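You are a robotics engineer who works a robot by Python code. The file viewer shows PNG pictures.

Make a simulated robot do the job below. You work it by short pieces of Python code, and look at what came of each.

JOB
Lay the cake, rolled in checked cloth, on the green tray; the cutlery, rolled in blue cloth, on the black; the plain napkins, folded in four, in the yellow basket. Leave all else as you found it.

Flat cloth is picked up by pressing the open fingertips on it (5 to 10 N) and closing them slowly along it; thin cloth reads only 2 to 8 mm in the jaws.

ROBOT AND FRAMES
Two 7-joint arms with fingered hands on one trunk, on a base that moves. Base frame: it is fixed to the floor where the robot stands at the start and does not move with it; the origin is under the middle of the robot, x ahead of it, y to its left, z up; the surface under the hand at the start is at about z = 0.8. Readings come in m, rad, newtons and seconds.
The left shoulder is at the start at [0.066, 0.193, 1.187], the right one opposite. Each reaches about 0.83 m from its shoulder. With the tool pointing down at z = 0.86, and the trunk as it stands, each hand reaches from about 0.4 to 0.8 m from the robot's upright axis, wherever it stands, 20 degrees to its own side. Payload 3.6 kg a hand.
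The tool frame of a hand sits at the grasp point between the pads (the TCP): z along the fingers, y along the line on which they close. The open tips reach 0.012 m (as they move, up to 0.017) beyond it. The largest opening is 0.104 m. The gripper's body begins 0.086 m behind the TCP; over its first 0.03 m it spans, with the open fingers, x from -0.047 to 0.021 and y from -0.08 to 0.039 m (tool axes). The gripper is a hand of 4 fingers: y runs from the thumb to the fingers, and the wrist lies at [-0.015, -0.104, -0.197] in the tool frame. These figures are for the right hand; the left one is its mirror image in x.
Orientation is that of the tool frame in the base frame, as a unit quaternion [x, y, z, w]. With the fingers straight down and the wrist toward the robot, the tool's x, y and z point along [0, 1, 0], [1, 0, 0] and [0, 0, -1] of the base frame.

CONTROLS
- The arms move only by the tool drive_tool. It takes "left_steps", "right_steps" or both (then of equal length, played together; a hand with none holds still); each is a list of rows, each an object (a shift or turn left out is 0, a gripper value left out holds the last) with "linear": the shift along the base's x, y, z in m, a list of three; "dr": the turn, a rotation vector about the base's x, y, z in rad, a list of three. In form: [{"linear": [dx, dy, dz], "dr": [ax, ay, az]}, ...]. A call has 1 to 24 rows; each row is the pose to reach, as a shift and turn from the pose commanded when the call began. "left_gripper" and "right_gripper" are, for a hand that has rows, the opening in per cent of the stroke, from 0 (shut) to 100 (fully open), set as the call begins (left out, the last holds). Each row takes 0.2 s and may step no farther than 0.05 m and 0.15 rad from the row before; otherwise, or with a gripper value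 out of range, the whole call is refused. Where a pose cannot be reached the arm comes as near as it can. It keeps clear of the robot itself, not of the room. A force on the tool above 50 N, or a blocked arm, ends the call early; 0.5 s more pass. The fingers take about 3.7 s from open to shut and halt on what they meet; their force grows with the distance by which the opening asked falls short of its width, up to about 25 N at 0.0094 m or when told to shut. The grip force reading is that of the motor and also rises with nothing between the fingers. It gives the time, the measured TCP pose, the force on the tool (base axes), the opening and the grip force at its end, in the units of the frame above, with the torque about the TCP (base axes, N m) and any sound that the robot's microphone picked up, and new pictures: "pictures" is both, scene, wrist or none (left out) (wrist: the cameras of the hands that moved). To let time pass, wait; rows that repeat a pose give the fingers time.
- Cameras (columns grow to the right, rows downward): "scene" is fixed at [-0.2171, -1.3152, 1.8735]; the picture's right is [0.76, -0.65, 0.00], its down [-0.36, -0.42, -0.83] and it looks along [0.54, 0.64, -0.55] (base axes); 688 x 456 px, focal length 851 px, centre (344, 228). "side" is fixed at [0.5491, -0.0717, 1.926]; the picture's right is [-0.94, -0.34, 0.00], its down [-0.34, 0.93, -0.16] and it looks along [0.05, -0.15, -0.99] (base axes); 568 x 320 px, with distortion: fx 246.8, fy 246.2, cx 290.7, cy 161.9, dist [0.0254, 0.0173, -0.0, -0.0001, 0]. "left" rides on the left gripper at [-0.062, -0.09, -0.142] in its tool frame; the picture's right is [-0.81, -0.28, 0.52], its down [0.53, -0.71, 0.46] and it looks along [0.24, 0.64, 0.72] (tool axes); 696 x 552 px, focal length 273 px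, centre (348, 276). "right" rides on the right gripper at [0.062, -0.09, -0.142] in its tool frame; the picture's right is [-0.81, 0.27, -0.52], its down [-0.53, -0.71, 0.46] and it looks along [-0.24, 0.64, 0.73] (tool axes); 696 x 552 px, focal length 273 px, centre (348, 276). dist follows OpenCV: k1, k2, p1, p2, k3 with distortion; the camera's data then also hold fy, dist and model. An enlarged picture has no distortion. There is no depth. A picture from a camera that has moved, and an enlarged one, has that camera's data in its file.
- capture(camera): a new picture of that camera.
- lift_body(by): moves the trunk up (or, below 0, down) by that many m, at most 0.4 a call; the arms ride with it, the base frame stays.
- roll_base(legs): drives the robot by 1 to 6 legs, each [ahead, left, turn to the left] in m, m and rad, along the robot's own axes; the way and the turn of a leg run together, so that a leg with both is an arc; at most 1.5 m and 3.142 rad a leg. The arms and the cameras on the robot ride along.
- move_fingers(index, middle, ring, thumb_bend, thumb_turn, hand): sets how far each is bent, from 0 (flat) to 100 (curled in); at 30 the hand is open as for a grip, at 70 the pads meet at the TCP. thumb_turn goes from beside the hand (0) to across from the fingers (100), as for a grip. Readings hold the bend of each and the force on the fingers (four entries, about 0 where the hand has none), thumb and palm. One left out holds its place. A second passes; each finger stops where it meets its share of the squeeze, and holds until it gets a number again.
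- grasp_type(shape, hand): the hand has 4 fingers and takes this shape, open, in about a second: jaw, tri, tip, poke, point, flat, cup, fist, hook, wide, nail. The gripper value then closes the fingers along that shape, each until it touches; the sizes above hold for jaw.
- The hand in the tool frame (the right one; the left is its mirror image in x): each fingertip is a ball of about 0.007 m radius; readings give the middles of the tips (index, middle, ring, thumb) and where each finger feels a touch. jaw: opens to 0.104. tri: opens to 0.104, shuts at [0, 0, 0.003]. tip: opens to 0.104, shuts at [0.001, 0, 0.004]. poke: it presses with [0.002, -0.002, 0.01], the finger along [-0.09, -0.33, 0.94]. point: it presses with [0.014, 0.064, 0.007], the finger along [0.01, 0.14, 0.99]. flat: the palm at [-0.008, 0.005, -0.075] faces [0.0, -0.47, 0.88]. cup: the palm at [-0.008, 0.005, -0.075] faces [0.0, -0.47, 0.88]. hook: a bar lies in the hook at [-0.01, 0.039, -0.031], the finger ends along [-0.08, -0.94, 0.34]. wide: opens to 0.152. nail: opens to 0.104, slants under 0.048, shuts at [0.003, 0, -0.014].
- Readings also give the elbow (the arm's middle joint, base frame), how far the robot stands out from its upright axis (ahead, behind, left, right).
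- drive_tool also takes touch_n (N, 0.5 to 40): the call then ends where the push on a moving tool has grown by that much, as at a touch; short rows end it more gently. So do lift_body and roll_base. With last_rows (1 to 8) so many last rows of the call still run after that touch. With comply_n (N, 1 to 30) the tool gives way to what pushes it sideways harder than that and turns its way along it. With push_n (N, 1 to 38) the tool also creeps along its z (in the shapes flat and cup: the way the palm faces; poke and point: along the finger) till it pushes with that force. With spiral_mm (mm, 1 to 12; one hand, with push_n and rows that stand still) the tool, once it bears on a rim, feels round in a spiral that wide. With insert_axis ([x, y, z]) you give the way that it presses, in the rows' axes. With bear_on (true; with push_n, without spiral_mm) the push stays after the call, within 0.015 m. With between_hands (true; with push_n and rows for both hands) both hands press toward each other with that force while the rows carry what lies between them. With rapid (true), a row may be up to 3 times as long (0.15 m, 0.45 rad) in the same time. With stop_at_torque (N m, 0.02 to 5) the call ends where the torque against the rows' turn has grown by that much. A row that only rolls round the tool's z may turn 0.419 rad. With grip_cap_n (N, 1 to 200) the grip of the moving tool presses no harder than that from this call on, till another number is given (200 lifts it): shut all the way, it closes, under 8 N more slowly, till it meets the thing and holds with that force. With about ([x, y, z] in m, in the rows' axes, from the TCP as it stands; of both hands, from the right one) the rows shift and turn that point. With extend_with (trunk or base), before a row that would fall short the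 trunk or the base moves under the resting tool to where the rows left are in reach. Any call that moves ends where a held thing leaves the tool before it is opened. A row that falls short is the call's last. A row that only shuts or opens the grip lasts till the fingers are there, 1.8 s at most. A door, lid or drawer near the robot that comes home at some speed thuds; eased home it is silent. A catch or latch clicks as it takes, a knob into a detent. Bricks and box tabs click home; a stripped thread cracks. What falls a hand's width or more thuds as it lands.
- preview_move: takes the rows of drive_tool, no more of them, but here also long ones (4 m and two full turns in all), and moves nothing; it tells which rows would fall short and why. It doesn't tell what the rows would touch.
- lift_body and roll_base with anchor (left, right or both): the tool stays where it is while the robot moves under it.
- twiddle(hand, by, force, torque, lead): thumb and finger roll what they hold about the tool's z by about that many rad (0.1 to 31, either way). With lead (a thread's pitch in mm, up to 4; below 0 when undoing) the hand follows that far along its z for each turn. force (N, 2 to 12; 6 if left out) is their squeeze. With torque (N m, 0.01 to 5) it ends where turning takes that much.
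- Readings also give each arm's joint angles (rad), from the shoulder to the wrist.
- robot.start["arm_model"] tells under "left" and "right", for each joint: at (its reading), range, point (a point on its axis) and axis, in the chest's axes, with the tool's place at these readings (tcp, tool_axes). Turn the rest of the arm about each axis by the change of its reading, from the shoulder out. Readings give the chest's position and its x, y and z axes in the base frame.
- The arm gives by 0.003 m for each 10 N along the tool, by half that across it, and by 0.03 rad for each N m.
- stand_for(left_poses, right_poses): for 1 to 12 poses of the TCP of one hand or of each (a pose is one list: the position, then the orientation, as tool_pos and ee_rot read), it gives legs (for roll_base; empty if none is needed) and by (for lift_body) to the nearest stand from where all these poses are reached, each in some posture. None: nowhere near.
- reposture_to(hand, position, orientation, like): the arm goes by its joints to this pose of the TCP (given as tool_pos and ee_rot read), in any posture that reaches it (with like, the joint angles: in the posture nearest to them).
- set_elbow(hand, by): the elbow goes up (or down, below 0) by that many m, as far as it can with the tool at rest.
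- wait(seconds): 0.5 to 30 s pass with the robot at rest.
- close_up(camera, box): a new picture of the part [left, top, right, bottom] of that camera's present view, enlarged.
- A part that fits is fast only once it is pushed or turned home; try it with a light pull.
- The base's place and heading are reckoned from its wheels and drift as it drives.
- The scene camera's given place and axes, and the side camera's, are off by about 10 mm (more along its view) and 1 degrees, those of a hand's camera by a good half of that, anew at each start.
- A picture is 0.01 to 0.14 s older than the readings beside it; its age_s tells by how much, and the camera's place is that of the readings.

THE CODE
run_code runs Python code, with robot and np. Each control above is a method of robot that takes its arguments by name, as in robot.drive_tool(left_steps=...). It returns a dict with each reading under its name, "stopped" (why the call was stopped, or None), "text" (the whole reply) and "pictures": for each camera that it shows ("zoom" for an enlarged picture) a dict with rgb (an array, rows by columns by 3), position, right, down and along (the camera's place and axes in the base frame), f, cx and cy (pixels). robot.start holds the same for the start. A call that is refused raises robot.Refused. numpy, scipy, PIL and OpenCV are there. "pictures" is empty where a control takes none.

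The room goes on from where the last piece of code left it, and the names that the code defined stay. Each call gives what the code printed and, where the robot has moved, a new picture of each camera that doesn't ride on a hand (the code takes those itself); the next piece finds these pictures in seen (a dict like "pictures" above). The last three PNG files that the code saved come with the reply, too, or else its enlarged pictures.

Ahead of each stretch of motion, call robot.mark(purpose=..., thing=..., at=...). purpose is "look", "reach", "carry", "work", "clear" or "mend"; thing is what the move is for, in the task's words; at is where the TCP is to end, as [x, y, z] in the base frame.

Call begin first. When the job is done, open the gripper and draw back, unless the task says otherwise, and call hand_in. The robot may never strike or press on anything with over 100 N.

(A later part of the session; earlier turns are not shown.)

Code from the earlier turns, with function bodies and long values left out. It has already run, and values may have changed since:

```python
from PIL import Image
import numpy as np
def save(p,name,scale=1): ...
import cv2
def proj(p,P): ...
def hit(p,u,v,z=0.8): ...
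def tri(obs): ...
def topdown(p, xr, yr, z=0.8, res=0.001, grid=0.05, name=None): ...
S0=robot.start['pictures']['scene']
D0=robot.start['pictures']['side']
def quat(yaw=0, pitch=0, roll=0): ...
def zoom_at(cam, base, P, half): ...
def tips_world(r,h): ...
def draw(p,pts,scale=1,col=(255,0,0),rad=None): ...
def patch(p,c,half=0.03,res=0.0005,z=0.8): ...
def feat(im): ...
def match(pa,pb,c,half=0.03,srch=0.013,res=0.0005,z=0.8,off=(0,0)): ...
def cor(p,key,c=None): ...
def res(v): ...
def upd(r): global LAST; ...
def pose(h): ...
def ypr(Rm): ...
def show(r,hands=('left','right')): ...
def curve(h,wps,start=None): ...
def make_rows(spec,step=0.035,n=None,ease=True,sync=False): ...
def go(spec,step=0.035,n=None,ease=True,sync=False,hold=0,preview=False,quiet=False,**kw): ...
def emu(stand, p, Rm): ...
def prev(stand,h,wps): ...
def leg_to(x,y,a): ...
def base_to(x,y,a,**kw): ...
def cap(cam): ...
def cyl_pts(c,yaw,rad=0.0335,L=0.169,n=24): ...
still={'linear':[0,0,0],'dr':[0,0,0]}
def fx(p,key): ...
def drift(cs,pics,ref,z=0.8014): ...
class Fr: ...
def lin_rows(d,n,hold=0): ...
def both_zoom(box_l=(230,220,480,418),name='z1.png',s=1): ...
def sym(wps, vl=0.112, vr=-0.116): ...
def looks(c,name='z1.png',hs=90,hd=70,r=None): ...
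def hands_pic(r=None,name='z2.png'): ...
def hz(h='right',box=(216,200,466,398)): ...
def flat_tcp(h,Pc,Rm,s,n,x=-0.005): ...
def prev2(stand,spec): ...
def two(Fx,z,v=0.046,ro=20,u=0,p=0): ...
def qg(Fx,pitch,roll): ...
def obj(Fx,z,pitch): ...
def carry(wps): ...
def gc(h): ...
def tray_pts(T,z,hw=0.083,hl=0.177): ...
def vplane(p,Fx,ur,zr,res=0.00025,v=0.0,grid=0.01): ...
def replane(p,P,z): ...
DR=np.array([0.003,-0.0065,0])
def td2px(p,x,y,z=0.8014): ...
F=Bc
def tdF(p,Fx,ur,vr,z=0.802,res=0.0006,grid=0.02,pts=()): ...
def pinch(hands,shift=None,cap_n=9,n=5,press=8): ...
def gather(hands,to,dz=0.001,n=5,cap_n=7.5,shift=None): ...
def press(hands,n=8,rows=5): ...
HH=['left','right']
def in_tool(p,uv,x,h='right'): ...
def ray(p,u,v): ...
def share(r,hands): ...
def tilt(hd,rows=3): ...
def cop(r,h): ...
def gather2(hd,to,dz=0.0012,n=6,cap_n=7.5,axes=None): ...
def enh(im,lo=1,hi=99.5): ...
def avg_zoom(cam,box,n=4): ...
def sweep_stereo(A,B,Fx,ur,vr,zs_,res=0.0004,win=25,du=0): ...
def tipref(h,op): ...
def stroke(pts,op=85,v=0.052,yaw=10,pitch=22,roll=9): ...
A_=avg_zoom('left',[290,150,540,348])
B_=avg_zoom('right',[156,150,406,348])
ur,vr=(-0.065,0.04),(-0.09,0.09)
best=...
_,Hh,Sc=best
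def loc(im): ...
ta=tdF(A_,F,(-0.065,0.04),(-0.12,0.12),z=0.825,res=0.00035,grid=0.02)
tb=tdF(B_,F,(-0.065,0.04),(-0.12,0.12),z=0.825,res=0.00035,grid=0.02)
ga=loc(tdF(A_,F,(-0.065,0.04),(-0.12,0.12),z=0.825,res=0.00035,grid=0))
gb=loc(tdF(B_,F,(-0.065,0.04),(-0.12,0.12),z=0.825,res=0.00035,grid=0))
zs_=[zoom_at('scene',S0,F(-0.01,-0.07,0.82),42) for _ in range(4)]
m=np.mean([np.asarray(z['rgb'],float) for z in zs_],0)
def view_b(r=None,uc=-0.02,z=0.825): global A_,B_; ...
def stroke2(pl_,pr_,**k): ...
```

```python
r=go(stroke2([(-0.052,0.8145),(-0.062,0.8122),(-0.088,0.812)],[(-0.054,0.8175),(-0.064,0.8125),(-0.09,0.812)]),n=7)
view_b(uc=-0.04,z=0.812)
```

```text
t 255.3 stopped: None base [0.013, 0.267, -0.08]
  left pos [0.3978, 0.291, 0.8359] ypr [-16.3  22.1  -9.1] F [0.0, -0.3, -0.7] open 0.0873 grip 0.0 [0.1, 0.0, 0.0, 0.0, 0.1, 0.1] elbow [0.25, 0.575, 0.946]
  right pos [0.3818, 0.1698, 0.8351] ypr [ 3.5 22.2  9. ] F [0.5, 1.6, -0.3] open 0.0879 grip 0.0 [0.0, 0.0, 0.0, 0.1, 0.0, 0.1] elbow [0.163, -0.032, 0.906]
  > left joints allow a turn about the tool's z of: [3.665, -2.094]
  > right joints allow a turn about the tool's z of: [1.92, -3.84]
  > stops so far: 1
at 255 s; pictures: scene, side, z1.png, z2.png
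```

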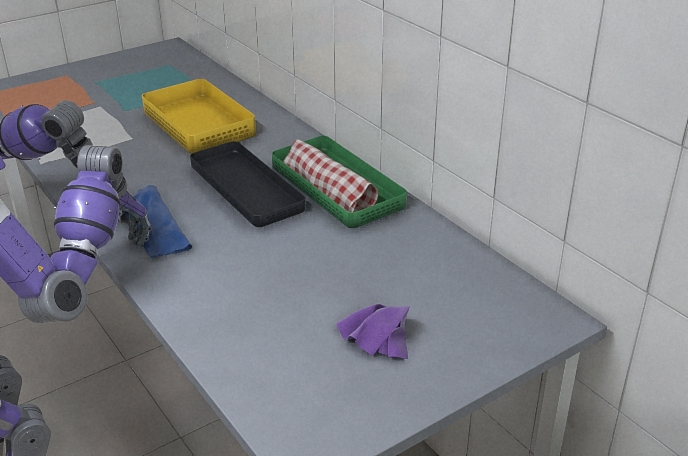

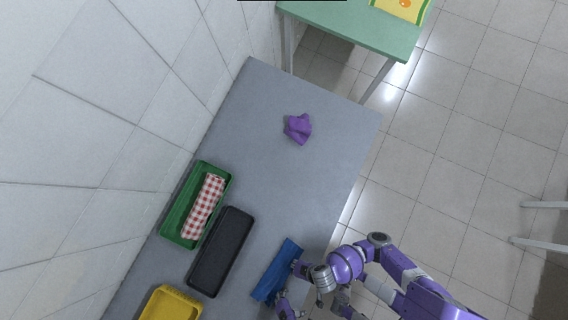

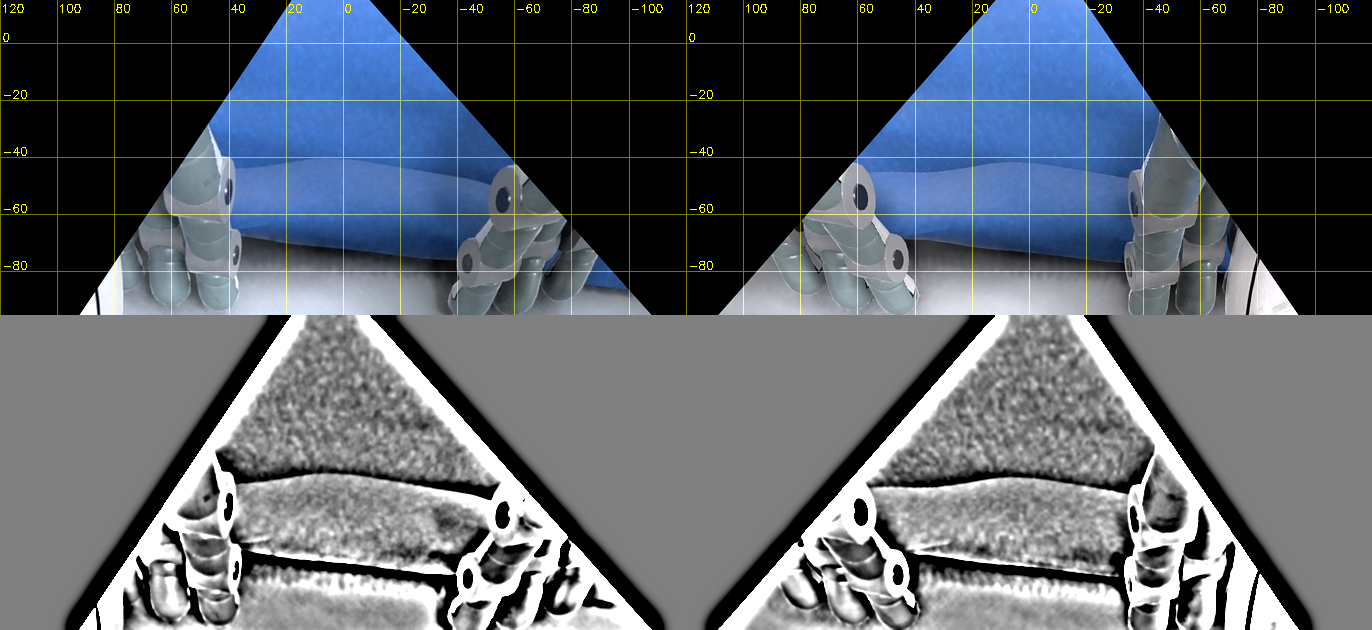

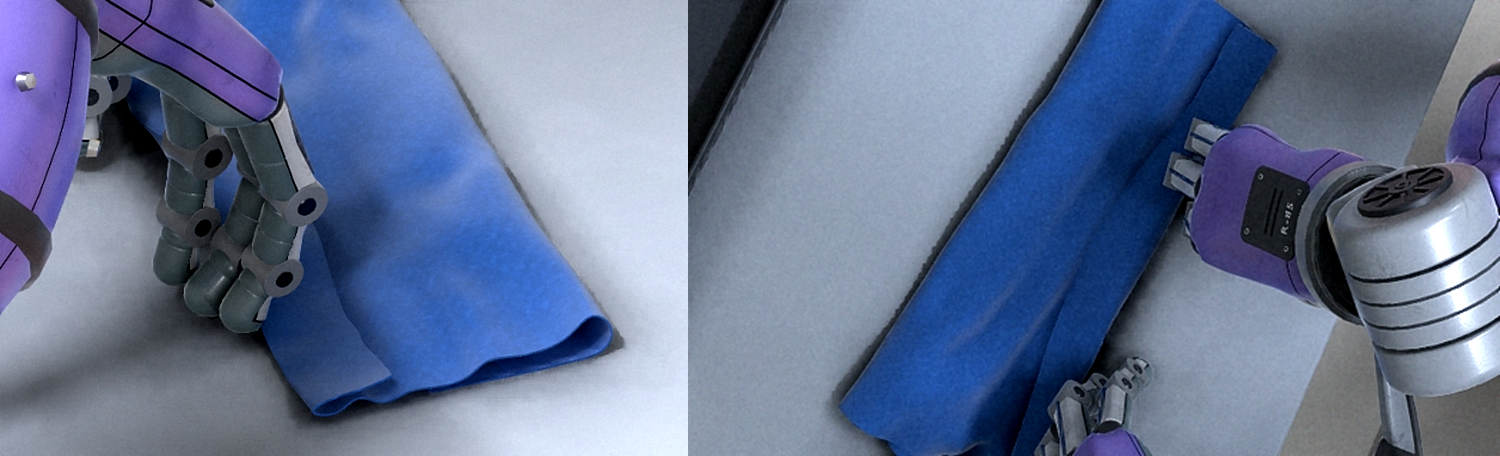

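```python
robot.mark(purpose='reach',thing='cutlery rolled in blue cloth',at=F(-0.008,0.05,0.815).tolist())
spec={h:[(F(-0.135,s*0.06,0.855),F.q(-s*10,17,-s*9)),(F(-0.10,s*0.056,0.875),F.q(-s*12,0,-s*10))] for h,s in (('left',1),('right',-1))}
r=go(spec,n=5,left_gripper=72,right_gripper=72,quiet=True)
r=upd(robot.roll_base(legs=[[0.095,0,0]])); show(r)
PL,PR=hands_pic(None,'z2.png')
a=tdF(PL,F,(-0.11,0.2),(-0.2,0.2),z=0.803,res=0.0007); b=tdF(PR,F,(-0.11,0.2),(-0.2,0.2),z=0.803,res=0.0007)
Image.fromarray(np.hstack([enh(a),enh(b)])).save('z3.png')
zb=zoom_at('side',D0,F(0.03,0.0,0.815),70)
Image.fromarray(enh(tdF(fx(zb,'side'),F,(-0.11,0.2),(-0.2,0.2),z=0.81,res=0.0007))).save('z1.png')
```

```text
t 258.3 stopped: None base [0.1108, 0.2499, -0.082]
  left pos [0.5261, 0.2748, 0.8749] ypr [-18.5   0.  -10. ] F [0.0, 0.0, -0.7] open 0.0741 grip 0.0 [0.0, 0.1, 0.0, 0.0, 0.0, 0.1] elbow [0.324, 0.59, 0.947]
  right pos [0.5132, 0.163, 0.8746] ypr [ 5.6 -0.2  9.8] F [0.8, 0.6, -0.4] open 0.0747 grip 0.0 [0.0, 0.0, 0.0, 0.0, 0.0, 0.0] elbow [0.235, -0.058, 0.906]
  > stops so far: 1
at 258 s; pictures: scene, side, z2.png, z3.png, z1.png
```

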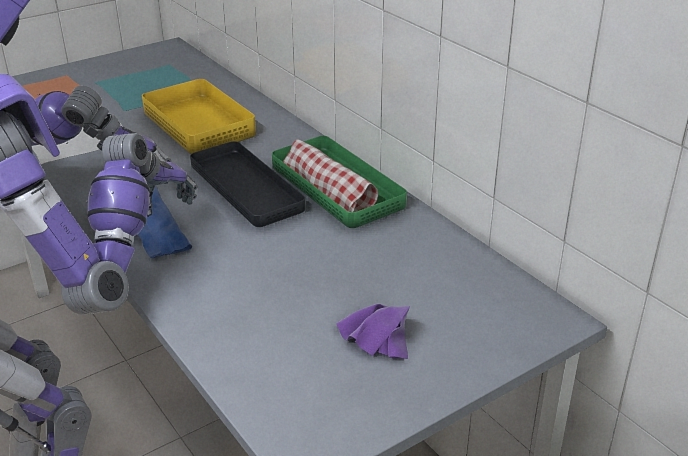

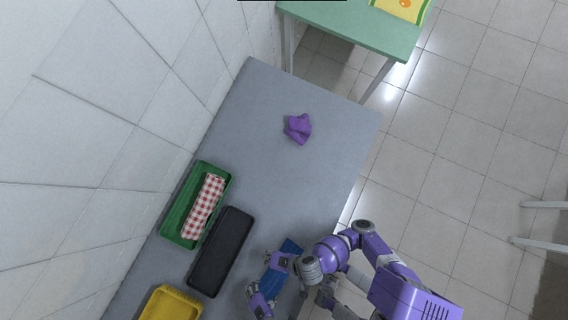

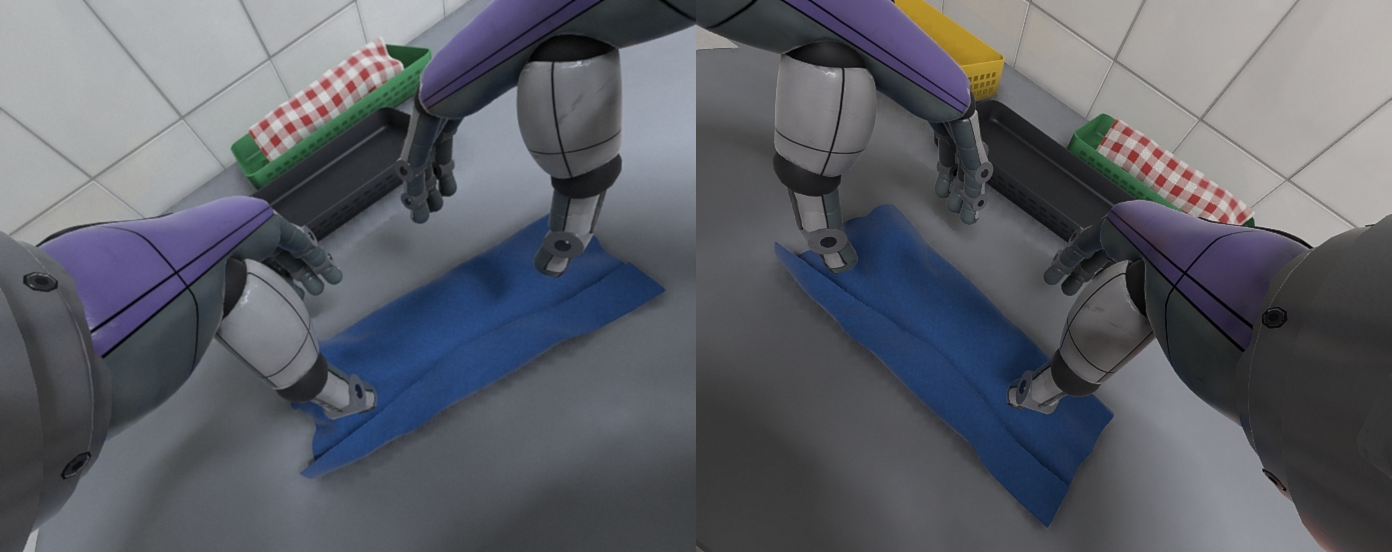

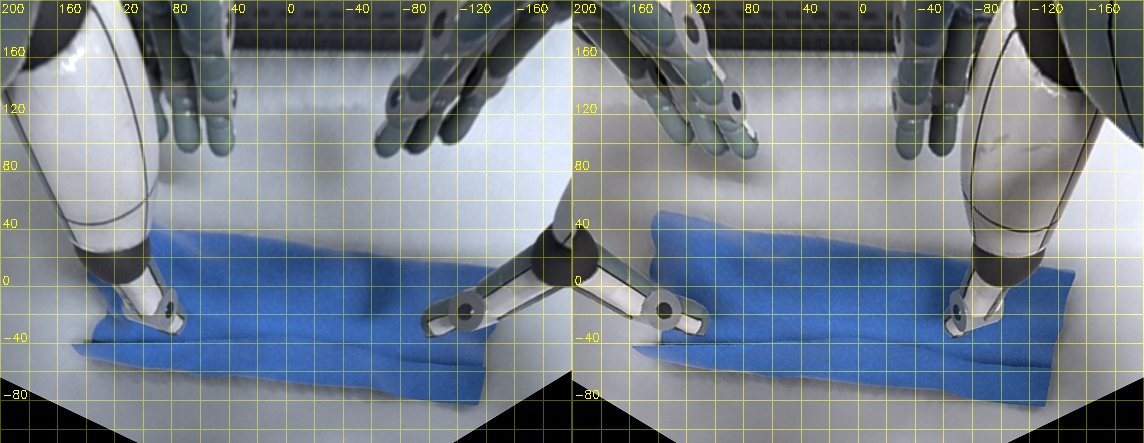

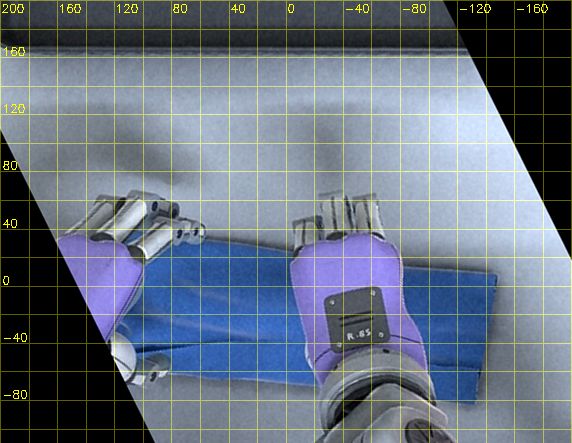

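```python
Bf=Fr(F(-0.007,0.002,0)[:2],-6.4-7.0)
def two(Fx,wps,v=0.049,yaw=9,roll=12):
    return {h:[(Fx(u,s*v,z),Fx.q(-s*yaw,p,-s*roll)) for u,z,p in wps] for h,s in (('left',1),('right',-1))}
spec=two(Bf,[(0,0.85,1),(0,0.8165,1.5)])
go(spec,n=6,preview=True)
r=go(spec,n=6,left_gripper=64,right_gripper=64,pictures='wrist')
for h in HH: print([Bf.inv(t).round(4) for t in tips_world(r,h)])
PL,PR=hands_pic(r,'z2.png')
za=zoom_at('scene',S0,F(-0.01,-0.05,0.815),50); Image.fromarray(enh(za['rgb'])).save('z1.png')
```

```text
6 rows: every row is in reach
left fingertips at the last pose, as now bent (base frame): [[0.566, 0.243, 0.813], [0.573, 0.258, 0.809], [0.58, 0.274, 0.81], [0.486, 0.283, 0.815]]
right fingertips at the last pose, as now bent (base frame): [[0.549, 0.175, 0.813], [0.549, 0.158, 0.809], [0.548, 0.141, 0.81], [0.46, 0.175, 0.815]]
t 259.9 stopped: None base [0.1111, 0.2499, -0.082]
  left pos [0.5283, 0.2666, 0.817] ypr [-22.6   1.2 -12.2] F [0.1, -0.2, -0.5] open 0.0663 grip 0.1 [0.0, 0.0, 0.0, 0.0, 0.1, 0.1] elbow [0.305, 0.593, 0.939]
  right pos [0.5047, 0.1709, 0.8168] ypr [-4.3  1.6 12. ] F [0.5, 0.7, -0.3] open 0.0663 grip 0.0 [0.0, 0.0, 0.0, 0.0, 0.0, 0.1] elbow [0.194, -0.041, 0.892]
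  > left joints allow a turn about the tool's z of: [3.84, -1.047]
  > right joints allow a turn about the tool's z of: [1.047, -4.363]
  > stops so far: 1
[array([0.0389, 0.0352, 0.814 ]), array([0.0415, 0.0524, 0.8096]), array([0.0448, 0.0701, 0.8102]), array([-0.0406,  0.055 ,  0.8154])]
[array([ 0.0372, -0.037 ,  0.813 ]), array([ 0.0409, -0.0521,  0.8092]), array([ 0.0451, -0.0696,  0.8099]), array([-0.0407, -0.0555,  0.815 ])]
at 260 s; pictures: scene, side, z2.png, z1.png
```

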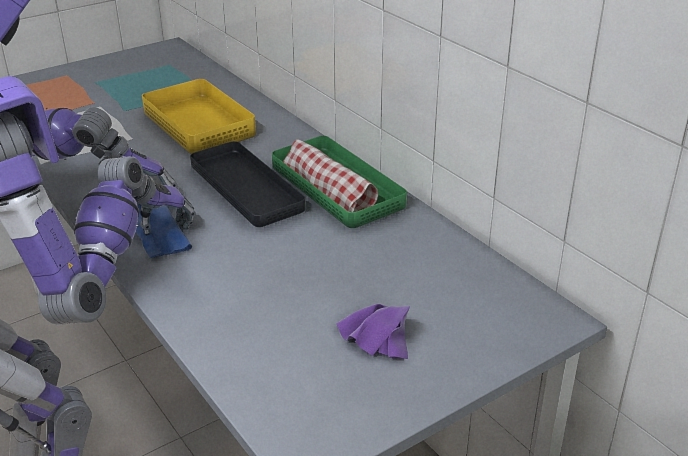

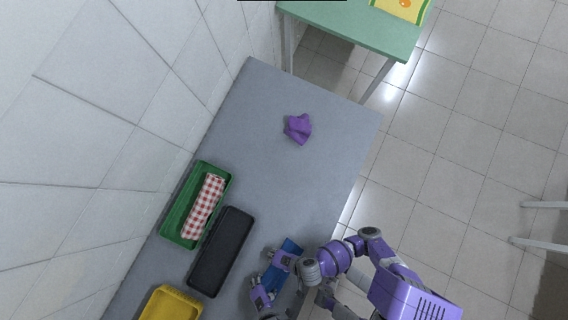

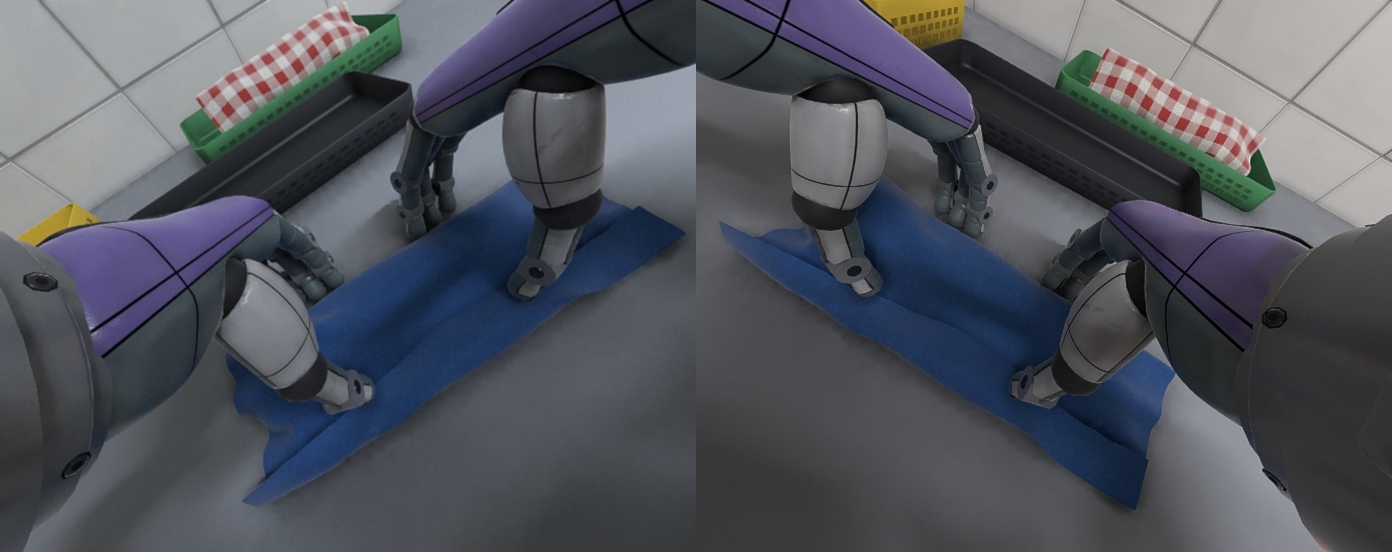

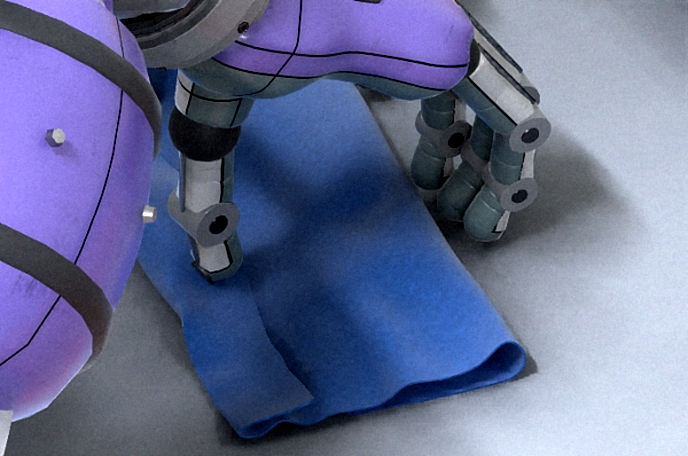

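```python
r=go(two(Bf,[(-0.001,0.8145,-1.0)]),n=2,quiet=True); share(r,HH)
r=upd(robot.drive_tool(left_steps=[still]*3,right_steps=[still]*3,left_gripper=30,right_gripper=30,grip_cap_n=9,pictures='wrist')); show(r); share(r,HH)
for h in HH: print([Bf.inv(t).round(4) for t in tips_world(r,h)])
PL,PR=hands_pic(r,'z2.png')
za=zoom_at('scene',S0,F(-0.01,-0.05,0.815),50); Image.fromarray(enh(za['rgb'])).save('z1.png')
```

```text
left F [ 0.1 -0.2 -0.3] tau [-0.01  0.    0.01] centre of pressure y,x (mm) nan nan open 0.0663 z 0.815 ypr [-22.1  -0.8 -11.9]
right F [ 0.5  0.7 -0.2] tau [-0.06  0.06 -0.02] centre of pressure y,x (mm) nan nan open 0.0663 z 0.8146 ypr [-4.3 -1.  12.2]
t 262.6 stopped: None base [0.1112, 0.2499, -0.082]
  left pos [0.5269, 0.2661, 0.8161] ypr [-22.1  -0.7 -11.9] F [0.9, -0.4, 3.1] open 0.0225 grip 0.6 [0.1, 0.0, 0.0, 0.0, 0.2, 0.1] elbow [0.297, 0.594, 0.936]
  right pos [0.505, 0.1715, 0.8147] ypr [-4.3 -1.  12.2] F [0.4, 0.6, 0.0] open 0.0243 grip 0.8 [0.1, 0.0, 0.1, 0.0, 0.0, 0.0] elbow [0.184, -0.043, 0.891]
  > left joints allow a turn about the tool's z of: [4.014, -1.047]
  > right joints allow a turn about the tool's z of: [1.047, -4.538]
  > stops so far: 1
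left F [ 0.9 -0.4  3.1] tau [0.   0.04 0.  ] centre of pressure y,x (mm) -15.8 -2.5 open 0.0225 z 0.8161 ypr [-22.1  -0.7 -11.9]
right F [0.4 0.6 0. ] tau [-0.06  0.06 -0.01] centre of pressure y,x (mm) nan nan open 0.0243 z 0.8147 ypr [-4.3 -1.  12.2]
[array([0.0152, 0.0395, 0.8148]), array([0.0195, 0.0558, 0.8102]), array([0.0169, 0.0731, 0.8095]), array([-0.017 ,  0.0501,  0.814 ])]
[array([ 0.0136, -0.0393,  0.8138]), array([ 0.0185, -0.056 ,  0.8095]), array([ 0.0164, -0.073 ,  0.8094]), array([-0.0192, -0.0505,  0.812 ])]
at 263 s; pictures: scene, side, z2.png, z1.png
```

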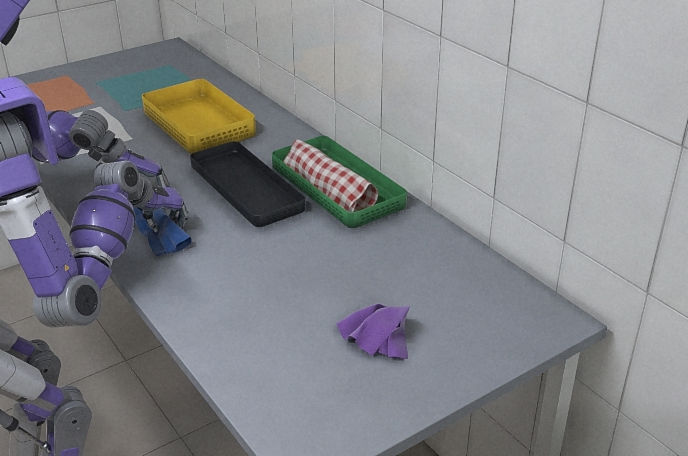

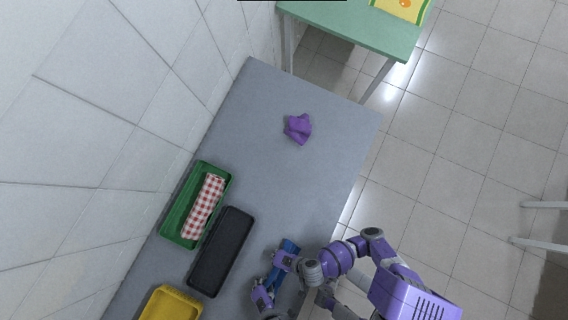

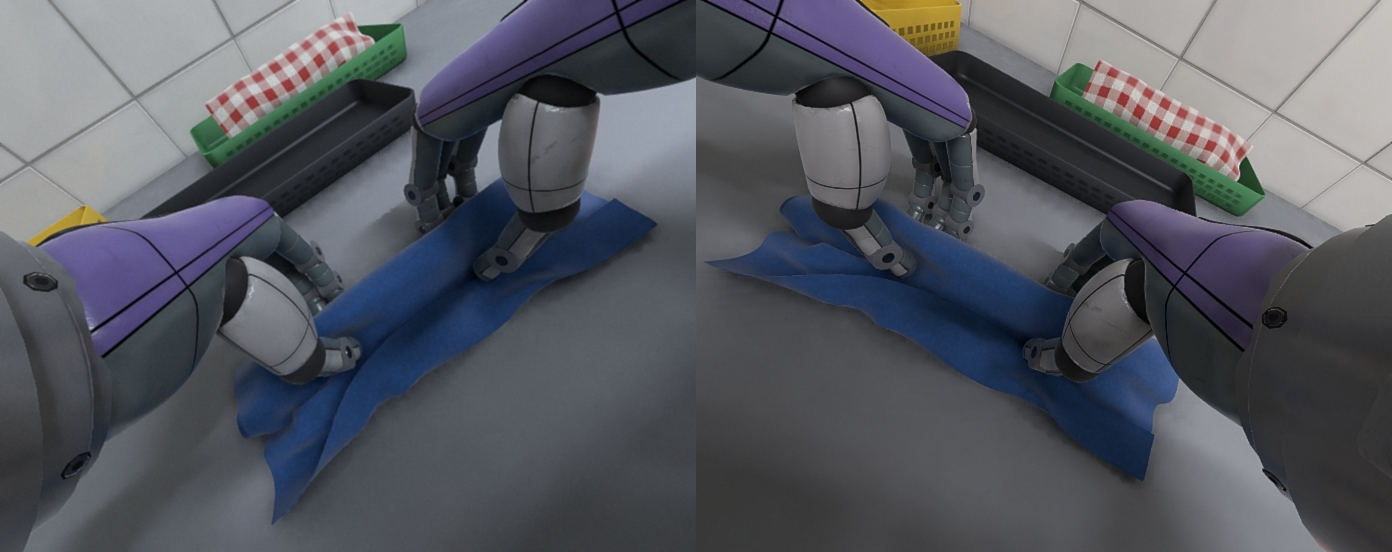

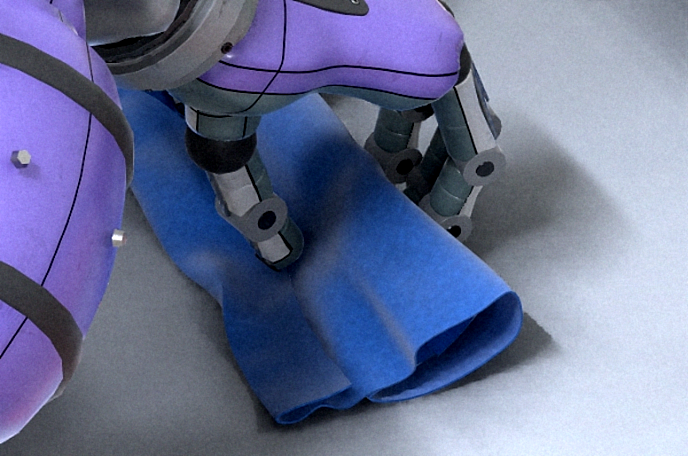

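```python
r=upd(robot.drive_tool(left_steps=[still]*3,right_steps=[still]*3,left_gripper=0,right_gripper=0,grip_cap_n=8,pictures='wrist')); show(r); share(r,HH)
for h in HH: print([Bf.inv(t).round(4) for t in tips_world(r,h)])
PL,PR=hands_pic(r,'z2.png')
za=zoom_at('scene',S0,F(-0.01,-0.05,0.815),50); Image.fromarray(enh(za['rgb'])).save('z1.png')
```

```text
t 264.3 stopped: None base [0.1112, 0.2499, -0.082]
  left pos [0.5267, 0.2661, 0.8152] ypr [-22.1  -0.7 -11.9] F [0.7, -0.3, 1.1] open 0.0132 grip 7.9 [0.2, 0.0, 0.1, 0.0, 0.1, 0.0] elbow [0.296, 0.594, 0.936]
  right pos [0.505, 0.1715, 0.8155] ypr [-4.3 -1.  12.2] F [0.0, 0.6, 2.5] open 0.0132 grip 7.8 [0.0, 0.0, 0.0, 0.0, 0.0, 0.0] elbow [0.184, -0.043, 0.892]
  > left joints allow a turn about the tool's z of: [4.014, -1.047]
  > right joints allow a turn about the tool's z of: [1.047, -4.538]
  > stops so far: 1
left F [ 0.7 -0.3  1.1] tau [-0.04 -0.04  0.01] centre of pressure y,x (mm) 41.9 -18.2 open 0.0132 z 0.8152 ypr [-22.1  -0.7 -11.9]
right F [0.  0.6 2.5] tau [-0.07  0.09 -0.01] centre of pressure y,x (mm) -34.7 -38.5 open 0.0132 z 0.8155 ypr [-4.3 -1.  12.2]
[array([0.0069, 0.041 , 0.8138]), array([0.0115, 0.0565, 0.8098]), array([0.0122, 0.0739, 0.8085]), array([-0.0087,  0.0488,  0.8149])]
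[array([ 0.0082, -0.0402,  0.8136]), array([ 0.0119, -0.0572,  0.8104]), array([ 0.012 , -0.0736,  0.8097]), array([-0.0089, -0.0489,  0.8142])]
at 265 s; pictures: scene, side, z2.png, z1.png
```

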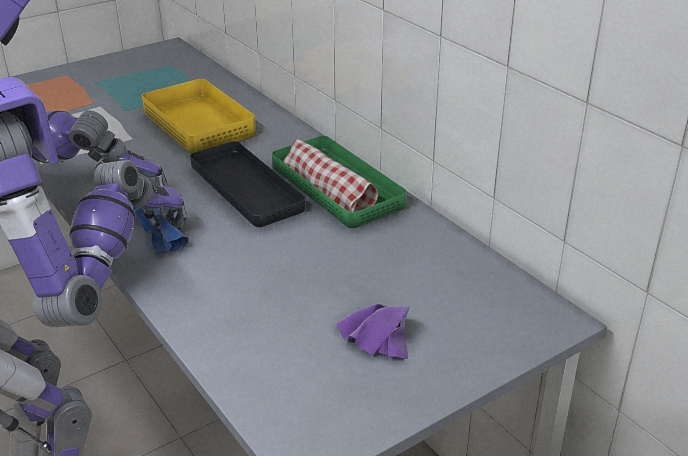

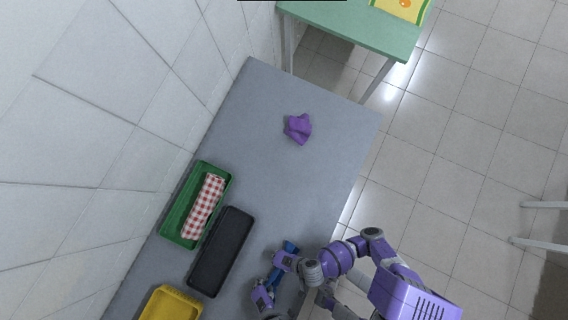

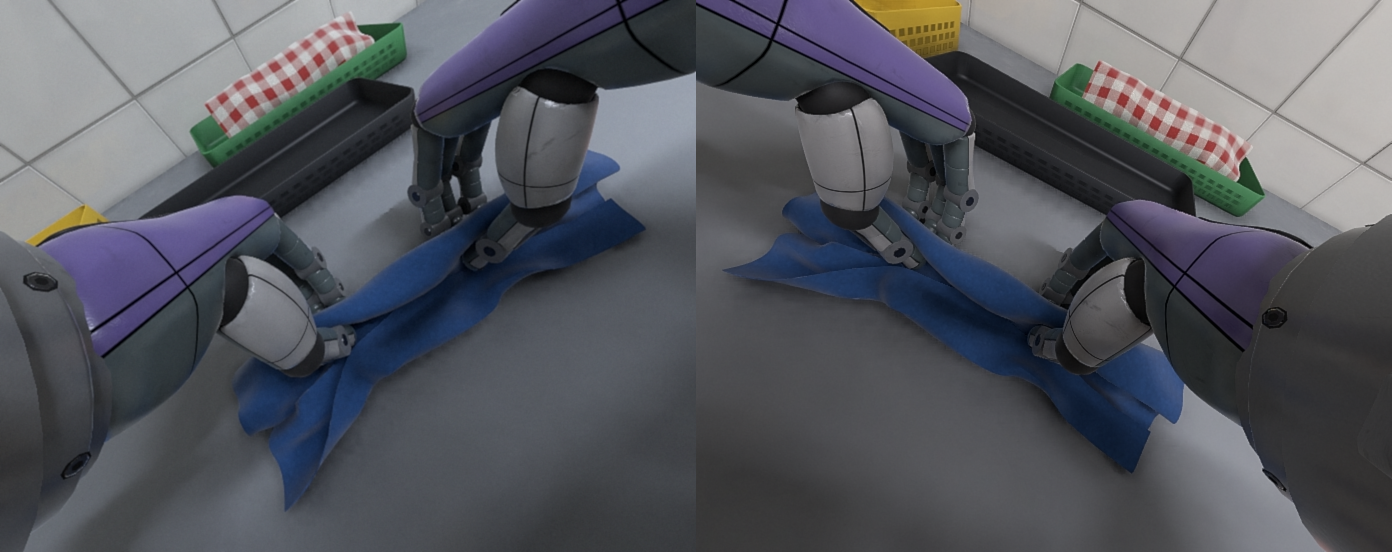

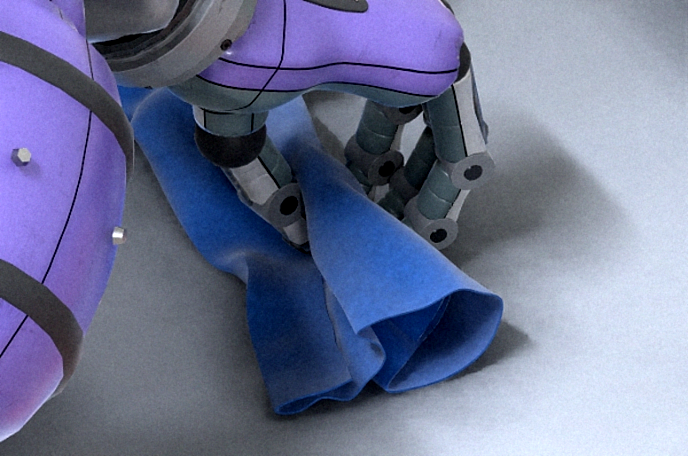

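```python
robot.mark(purpose='carry',thing='cutlery rolled in blue cloth, to the black tray',at=F(0.225,0.05,0.83).tolist())
r=go(two(Bf,[(0.0,0.83,-1),(0.004,0.86,-1)]),n=5,pictures='wrist')
PL,PR=hands_pic(r,'z2.png')
zs,zd=looks(F(-0.0,-0.02,0.84),'z1.png',hs=65,hd=60)
```

```text
t 266.2 stopped: None base [0.1111, 0.2499, -0.082]
  left pos [0.532, 0.2657, 0.8596] ypr [-22.3  -1.1 -11.9] F [-0.1, -0.4, -0.9] open 0.0084 grip 7.8 [0.5, 0.2, 0.1, 0.1, 0.1, 0.1] elbow [0.317, 0.591, 0.944]
  right pos [0.5089, 0.1702, 0.8589] ypr [-4.4 -1.1 11.8] F [0.5, 0.3, -1.0] open 0.0048 grip 8.3 [0.3, 0.2, 0.0, 0.1, 0.0, 0.0] elbow [0.21, -0.0339, 0.892]
  > left joints allow a turn about the tool's z of: [4.014, -0.698]
  > right joints allow a turn about the tool's z of: [0.873, -4.538]
  > stops so far: 1
at 267 s; pictures: scene, side, z2.png, z1.png
```

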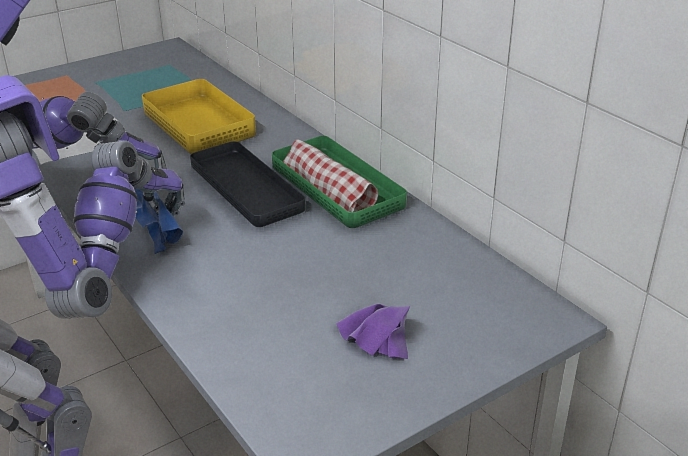

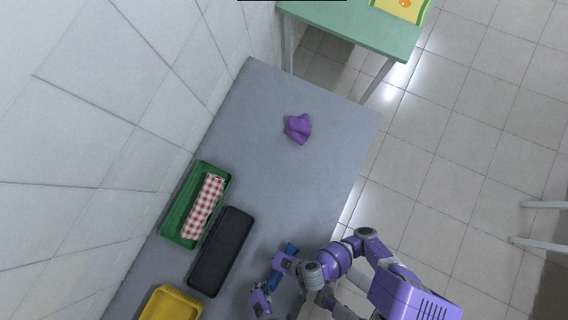

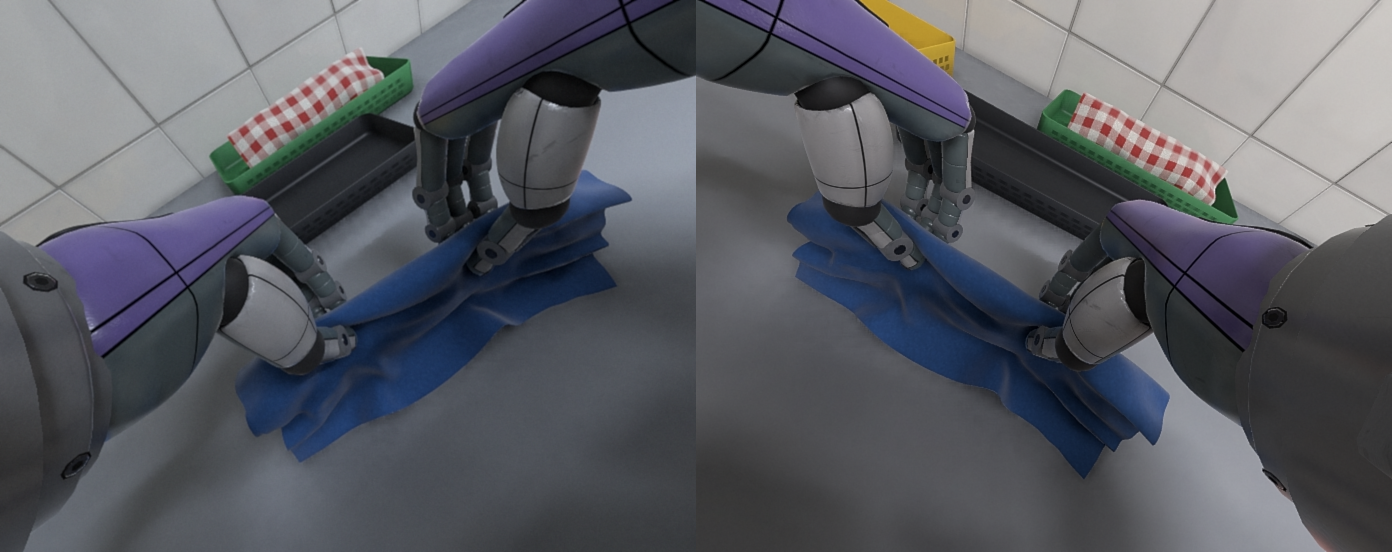

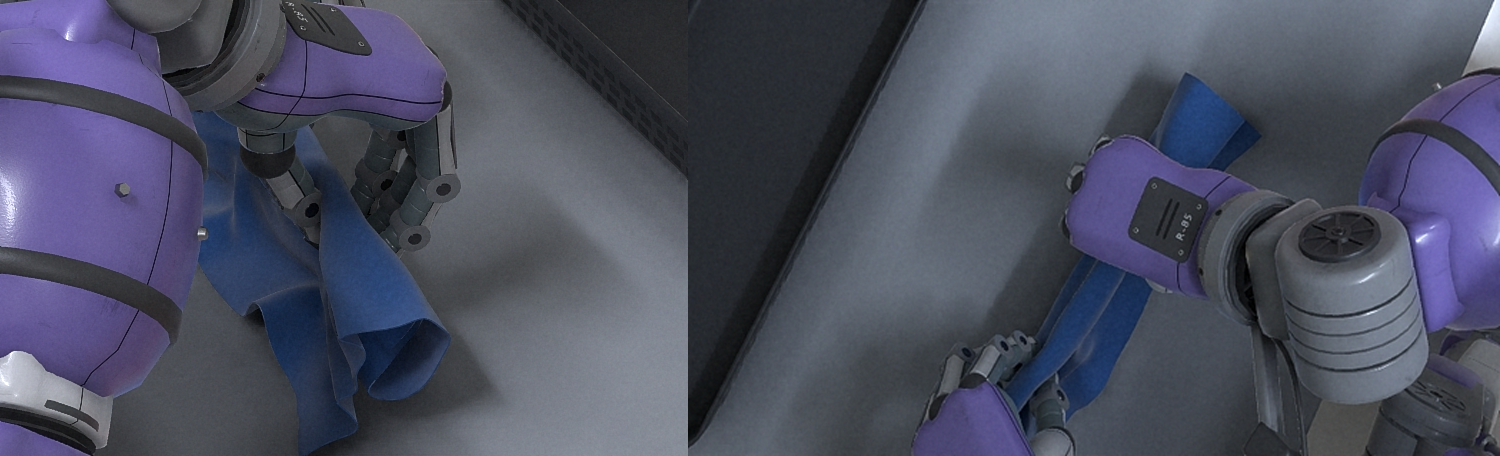

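```python
zb=fx(zoom_at('side',D0,F(0.23,0.0,0.82),90),'side')
a=tdF(zb,F,(0.12,0.36),(-0.22,0.26),z=0.835,res=0.0007); b=tdF(PL,F,(0.12,0.36),(-0.22,0.26),z=0.835,res=0.0007); c=tdF(PR,F,(0.12,0.36),(-0.22,0.26),z=0.835,res=0.0007)
Image.fromarray(np.vstack([np.hstack([enh(a),enh(a)*0]),np.hstack([enh(b),enh(c)])])).save('z1.png')
print(F.inv(np.array([0.755,0.225,0.8])+DR))
```

```text
[0.2327599  0.02862388 0.8       ]
at 267 s; pictures: z1.png
```

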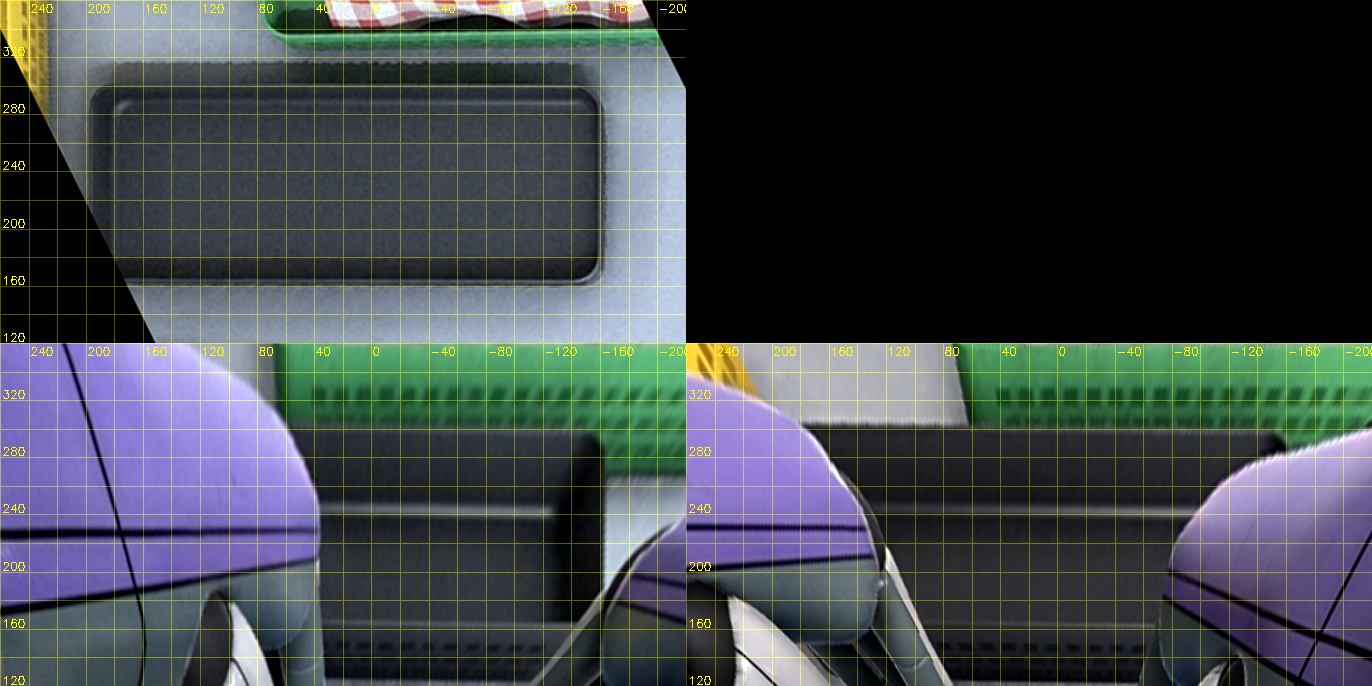

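```python
Tf=Fr(F(0.2315,0.018,0)[:2],-6.4)
def join(*specs): return {h:sum([s[h] for s in specs],[]) for h in specs[0]}
spec=join(two(Fr(F(0.04,0.004,0)[:2],-12.3),[(0,0.9,-2)]),two(Fr(F(0.15,0.012,0)[:2],-9),[(0,0.917,-3)]),two(Tf,[(0.015,0.903,-3),(0.034,0.868,-3)]))
go(spec,n=13,preview=True)
r=go(spec,n=13,pictures='wrist')
PL,PR=hands_pic(r,'z2.png')
zs,zd=looks(Tf(0.0,-0.02,0.84),'z1.png',hs=75,hd=65)
```

```text
13 rows: every row is in reach
left fingertips at the last pose, as now bent (base frame): [[0.8, 0.245, 0.866], [0.805, 0.261, 0.863], [0.809, 0.278, 0.861], [0.786, 0.254, 0.865]]
right fingertips at the last pose, as now bent (base frame): [[0.793, 0.161, 0.867], [0.792, 0.146, 0.861], [0.787, 0.128, 0.862], [0.773, 0.157, 0.866]]
t 270.0 stopped: None base [0.1111, 0.2499, -0.082]
  left pos [0.7947, 0.2535, 0.8673] ypr [-15.5  -2.9 -12.1] F [-0.2, 0.6, -0.9] open 0.0054 grip 7.6 [0.6, 0.2, 0.3, 0.1, 0.1, 0.0] elbow [0.449, 0.477, 1.013]
  right pos [0.7843, 0.1558, 0.8679] ypr [ 2.6 -3.  11.8] F [0.6, -0.2, -0.7] open 0.0051 grip 8.1 [0.4, 0.2, 0.1, 0.0, 0.1, 0.1] elbow [0.404, 0.001, 1.0]
  > left joints allow a turn about the tool's z of: [0.873, -1.222]
  > right joints allow a turn about the tool's z of: [1.222, -1.047]
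  > stops so far: 1
at 270 s; pictures: scene, side, z2.png, z1.png
```

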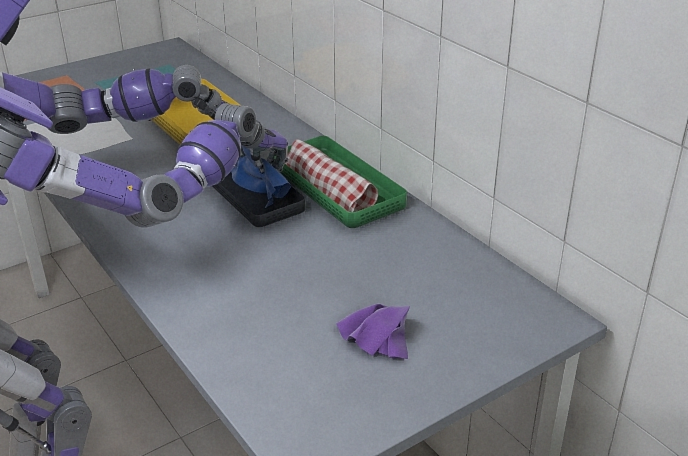

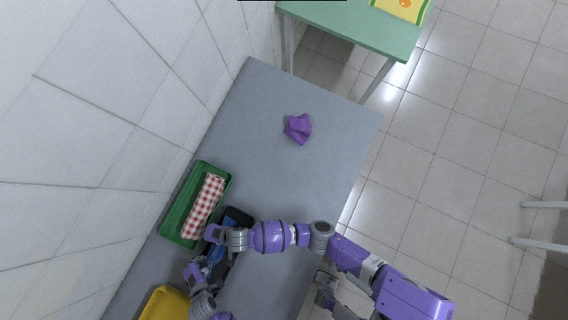

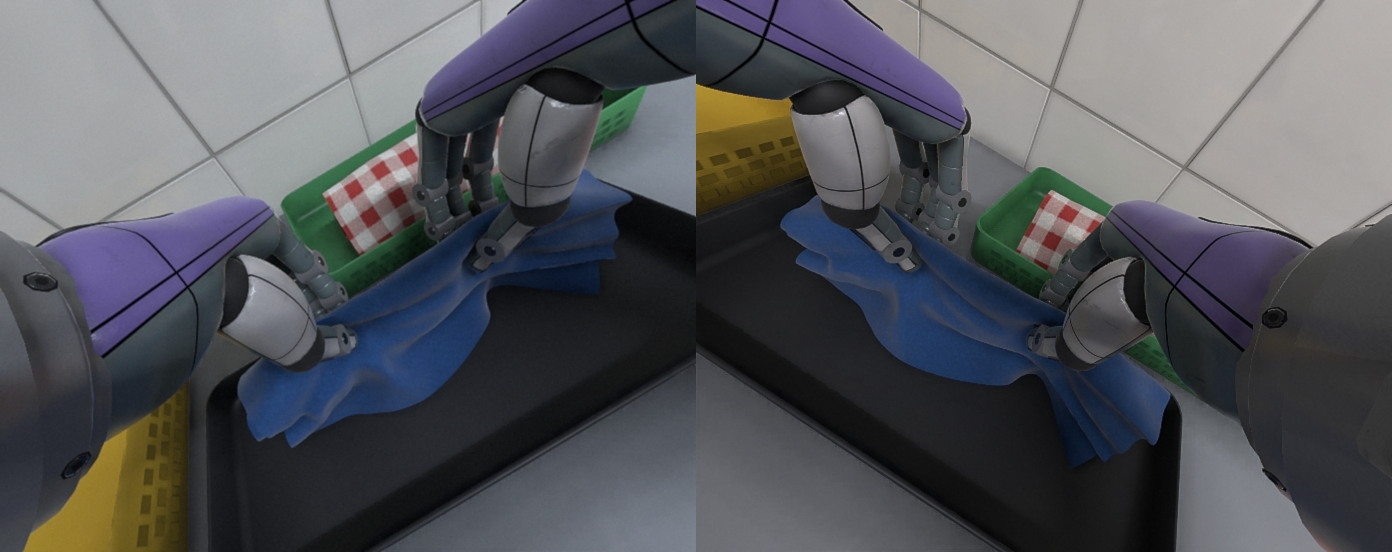

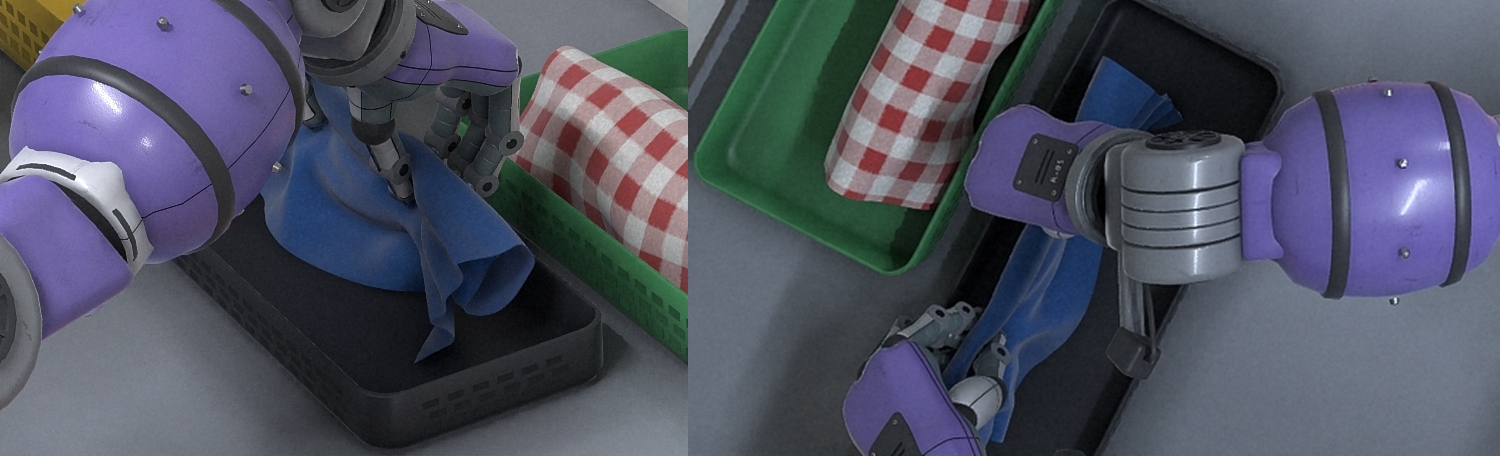

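```python
r=go(two(Tf,[(0.031,0.857,-3),(0.015,0.845,-2),(-0.004,0.837,-1),(-0.007,0.83,0)]),n=8,pictures='wrist')
PL,PR=hands_pic(r,'z2.png')
zs,zd=looks(Tf(0.0,-0.02,0.83),'z1.png',hs=70,hd=65)
```

```text
t 272.2 stopped: None base [0.1111, 0.2499, -0.082]
  left pos [0.7542, 0.2577, 0.8313] ypr [-15.5  -0.1 -11.8] F [0.4, -0.3, 1.0] open 0.0051 grip 7.7 [0.1, 0.0, 0.1, 0.0, 0.0, 0.0] elbow [0.426, 0.493, 0.987]
  right pos [0.7426, 0.1599, 0.8306] ypr [ 2.6  0.  12.2] F [0.8, 0.9, -0.1] open 0.0051 grip 7.9 [0.4, 0.1, 0.0, 0.1, 0.0, 0.1] elbow [0.377, -0.008, 0.972]
  > left joints allow a turn about the tool's z of: [1.047, -1.571]
  > right joints allow a turn about the tool's z of: [1.396, -1.222]
  > stops so far: 1
at 273 s; pictures: scene, side, z2.png, z1.png
```

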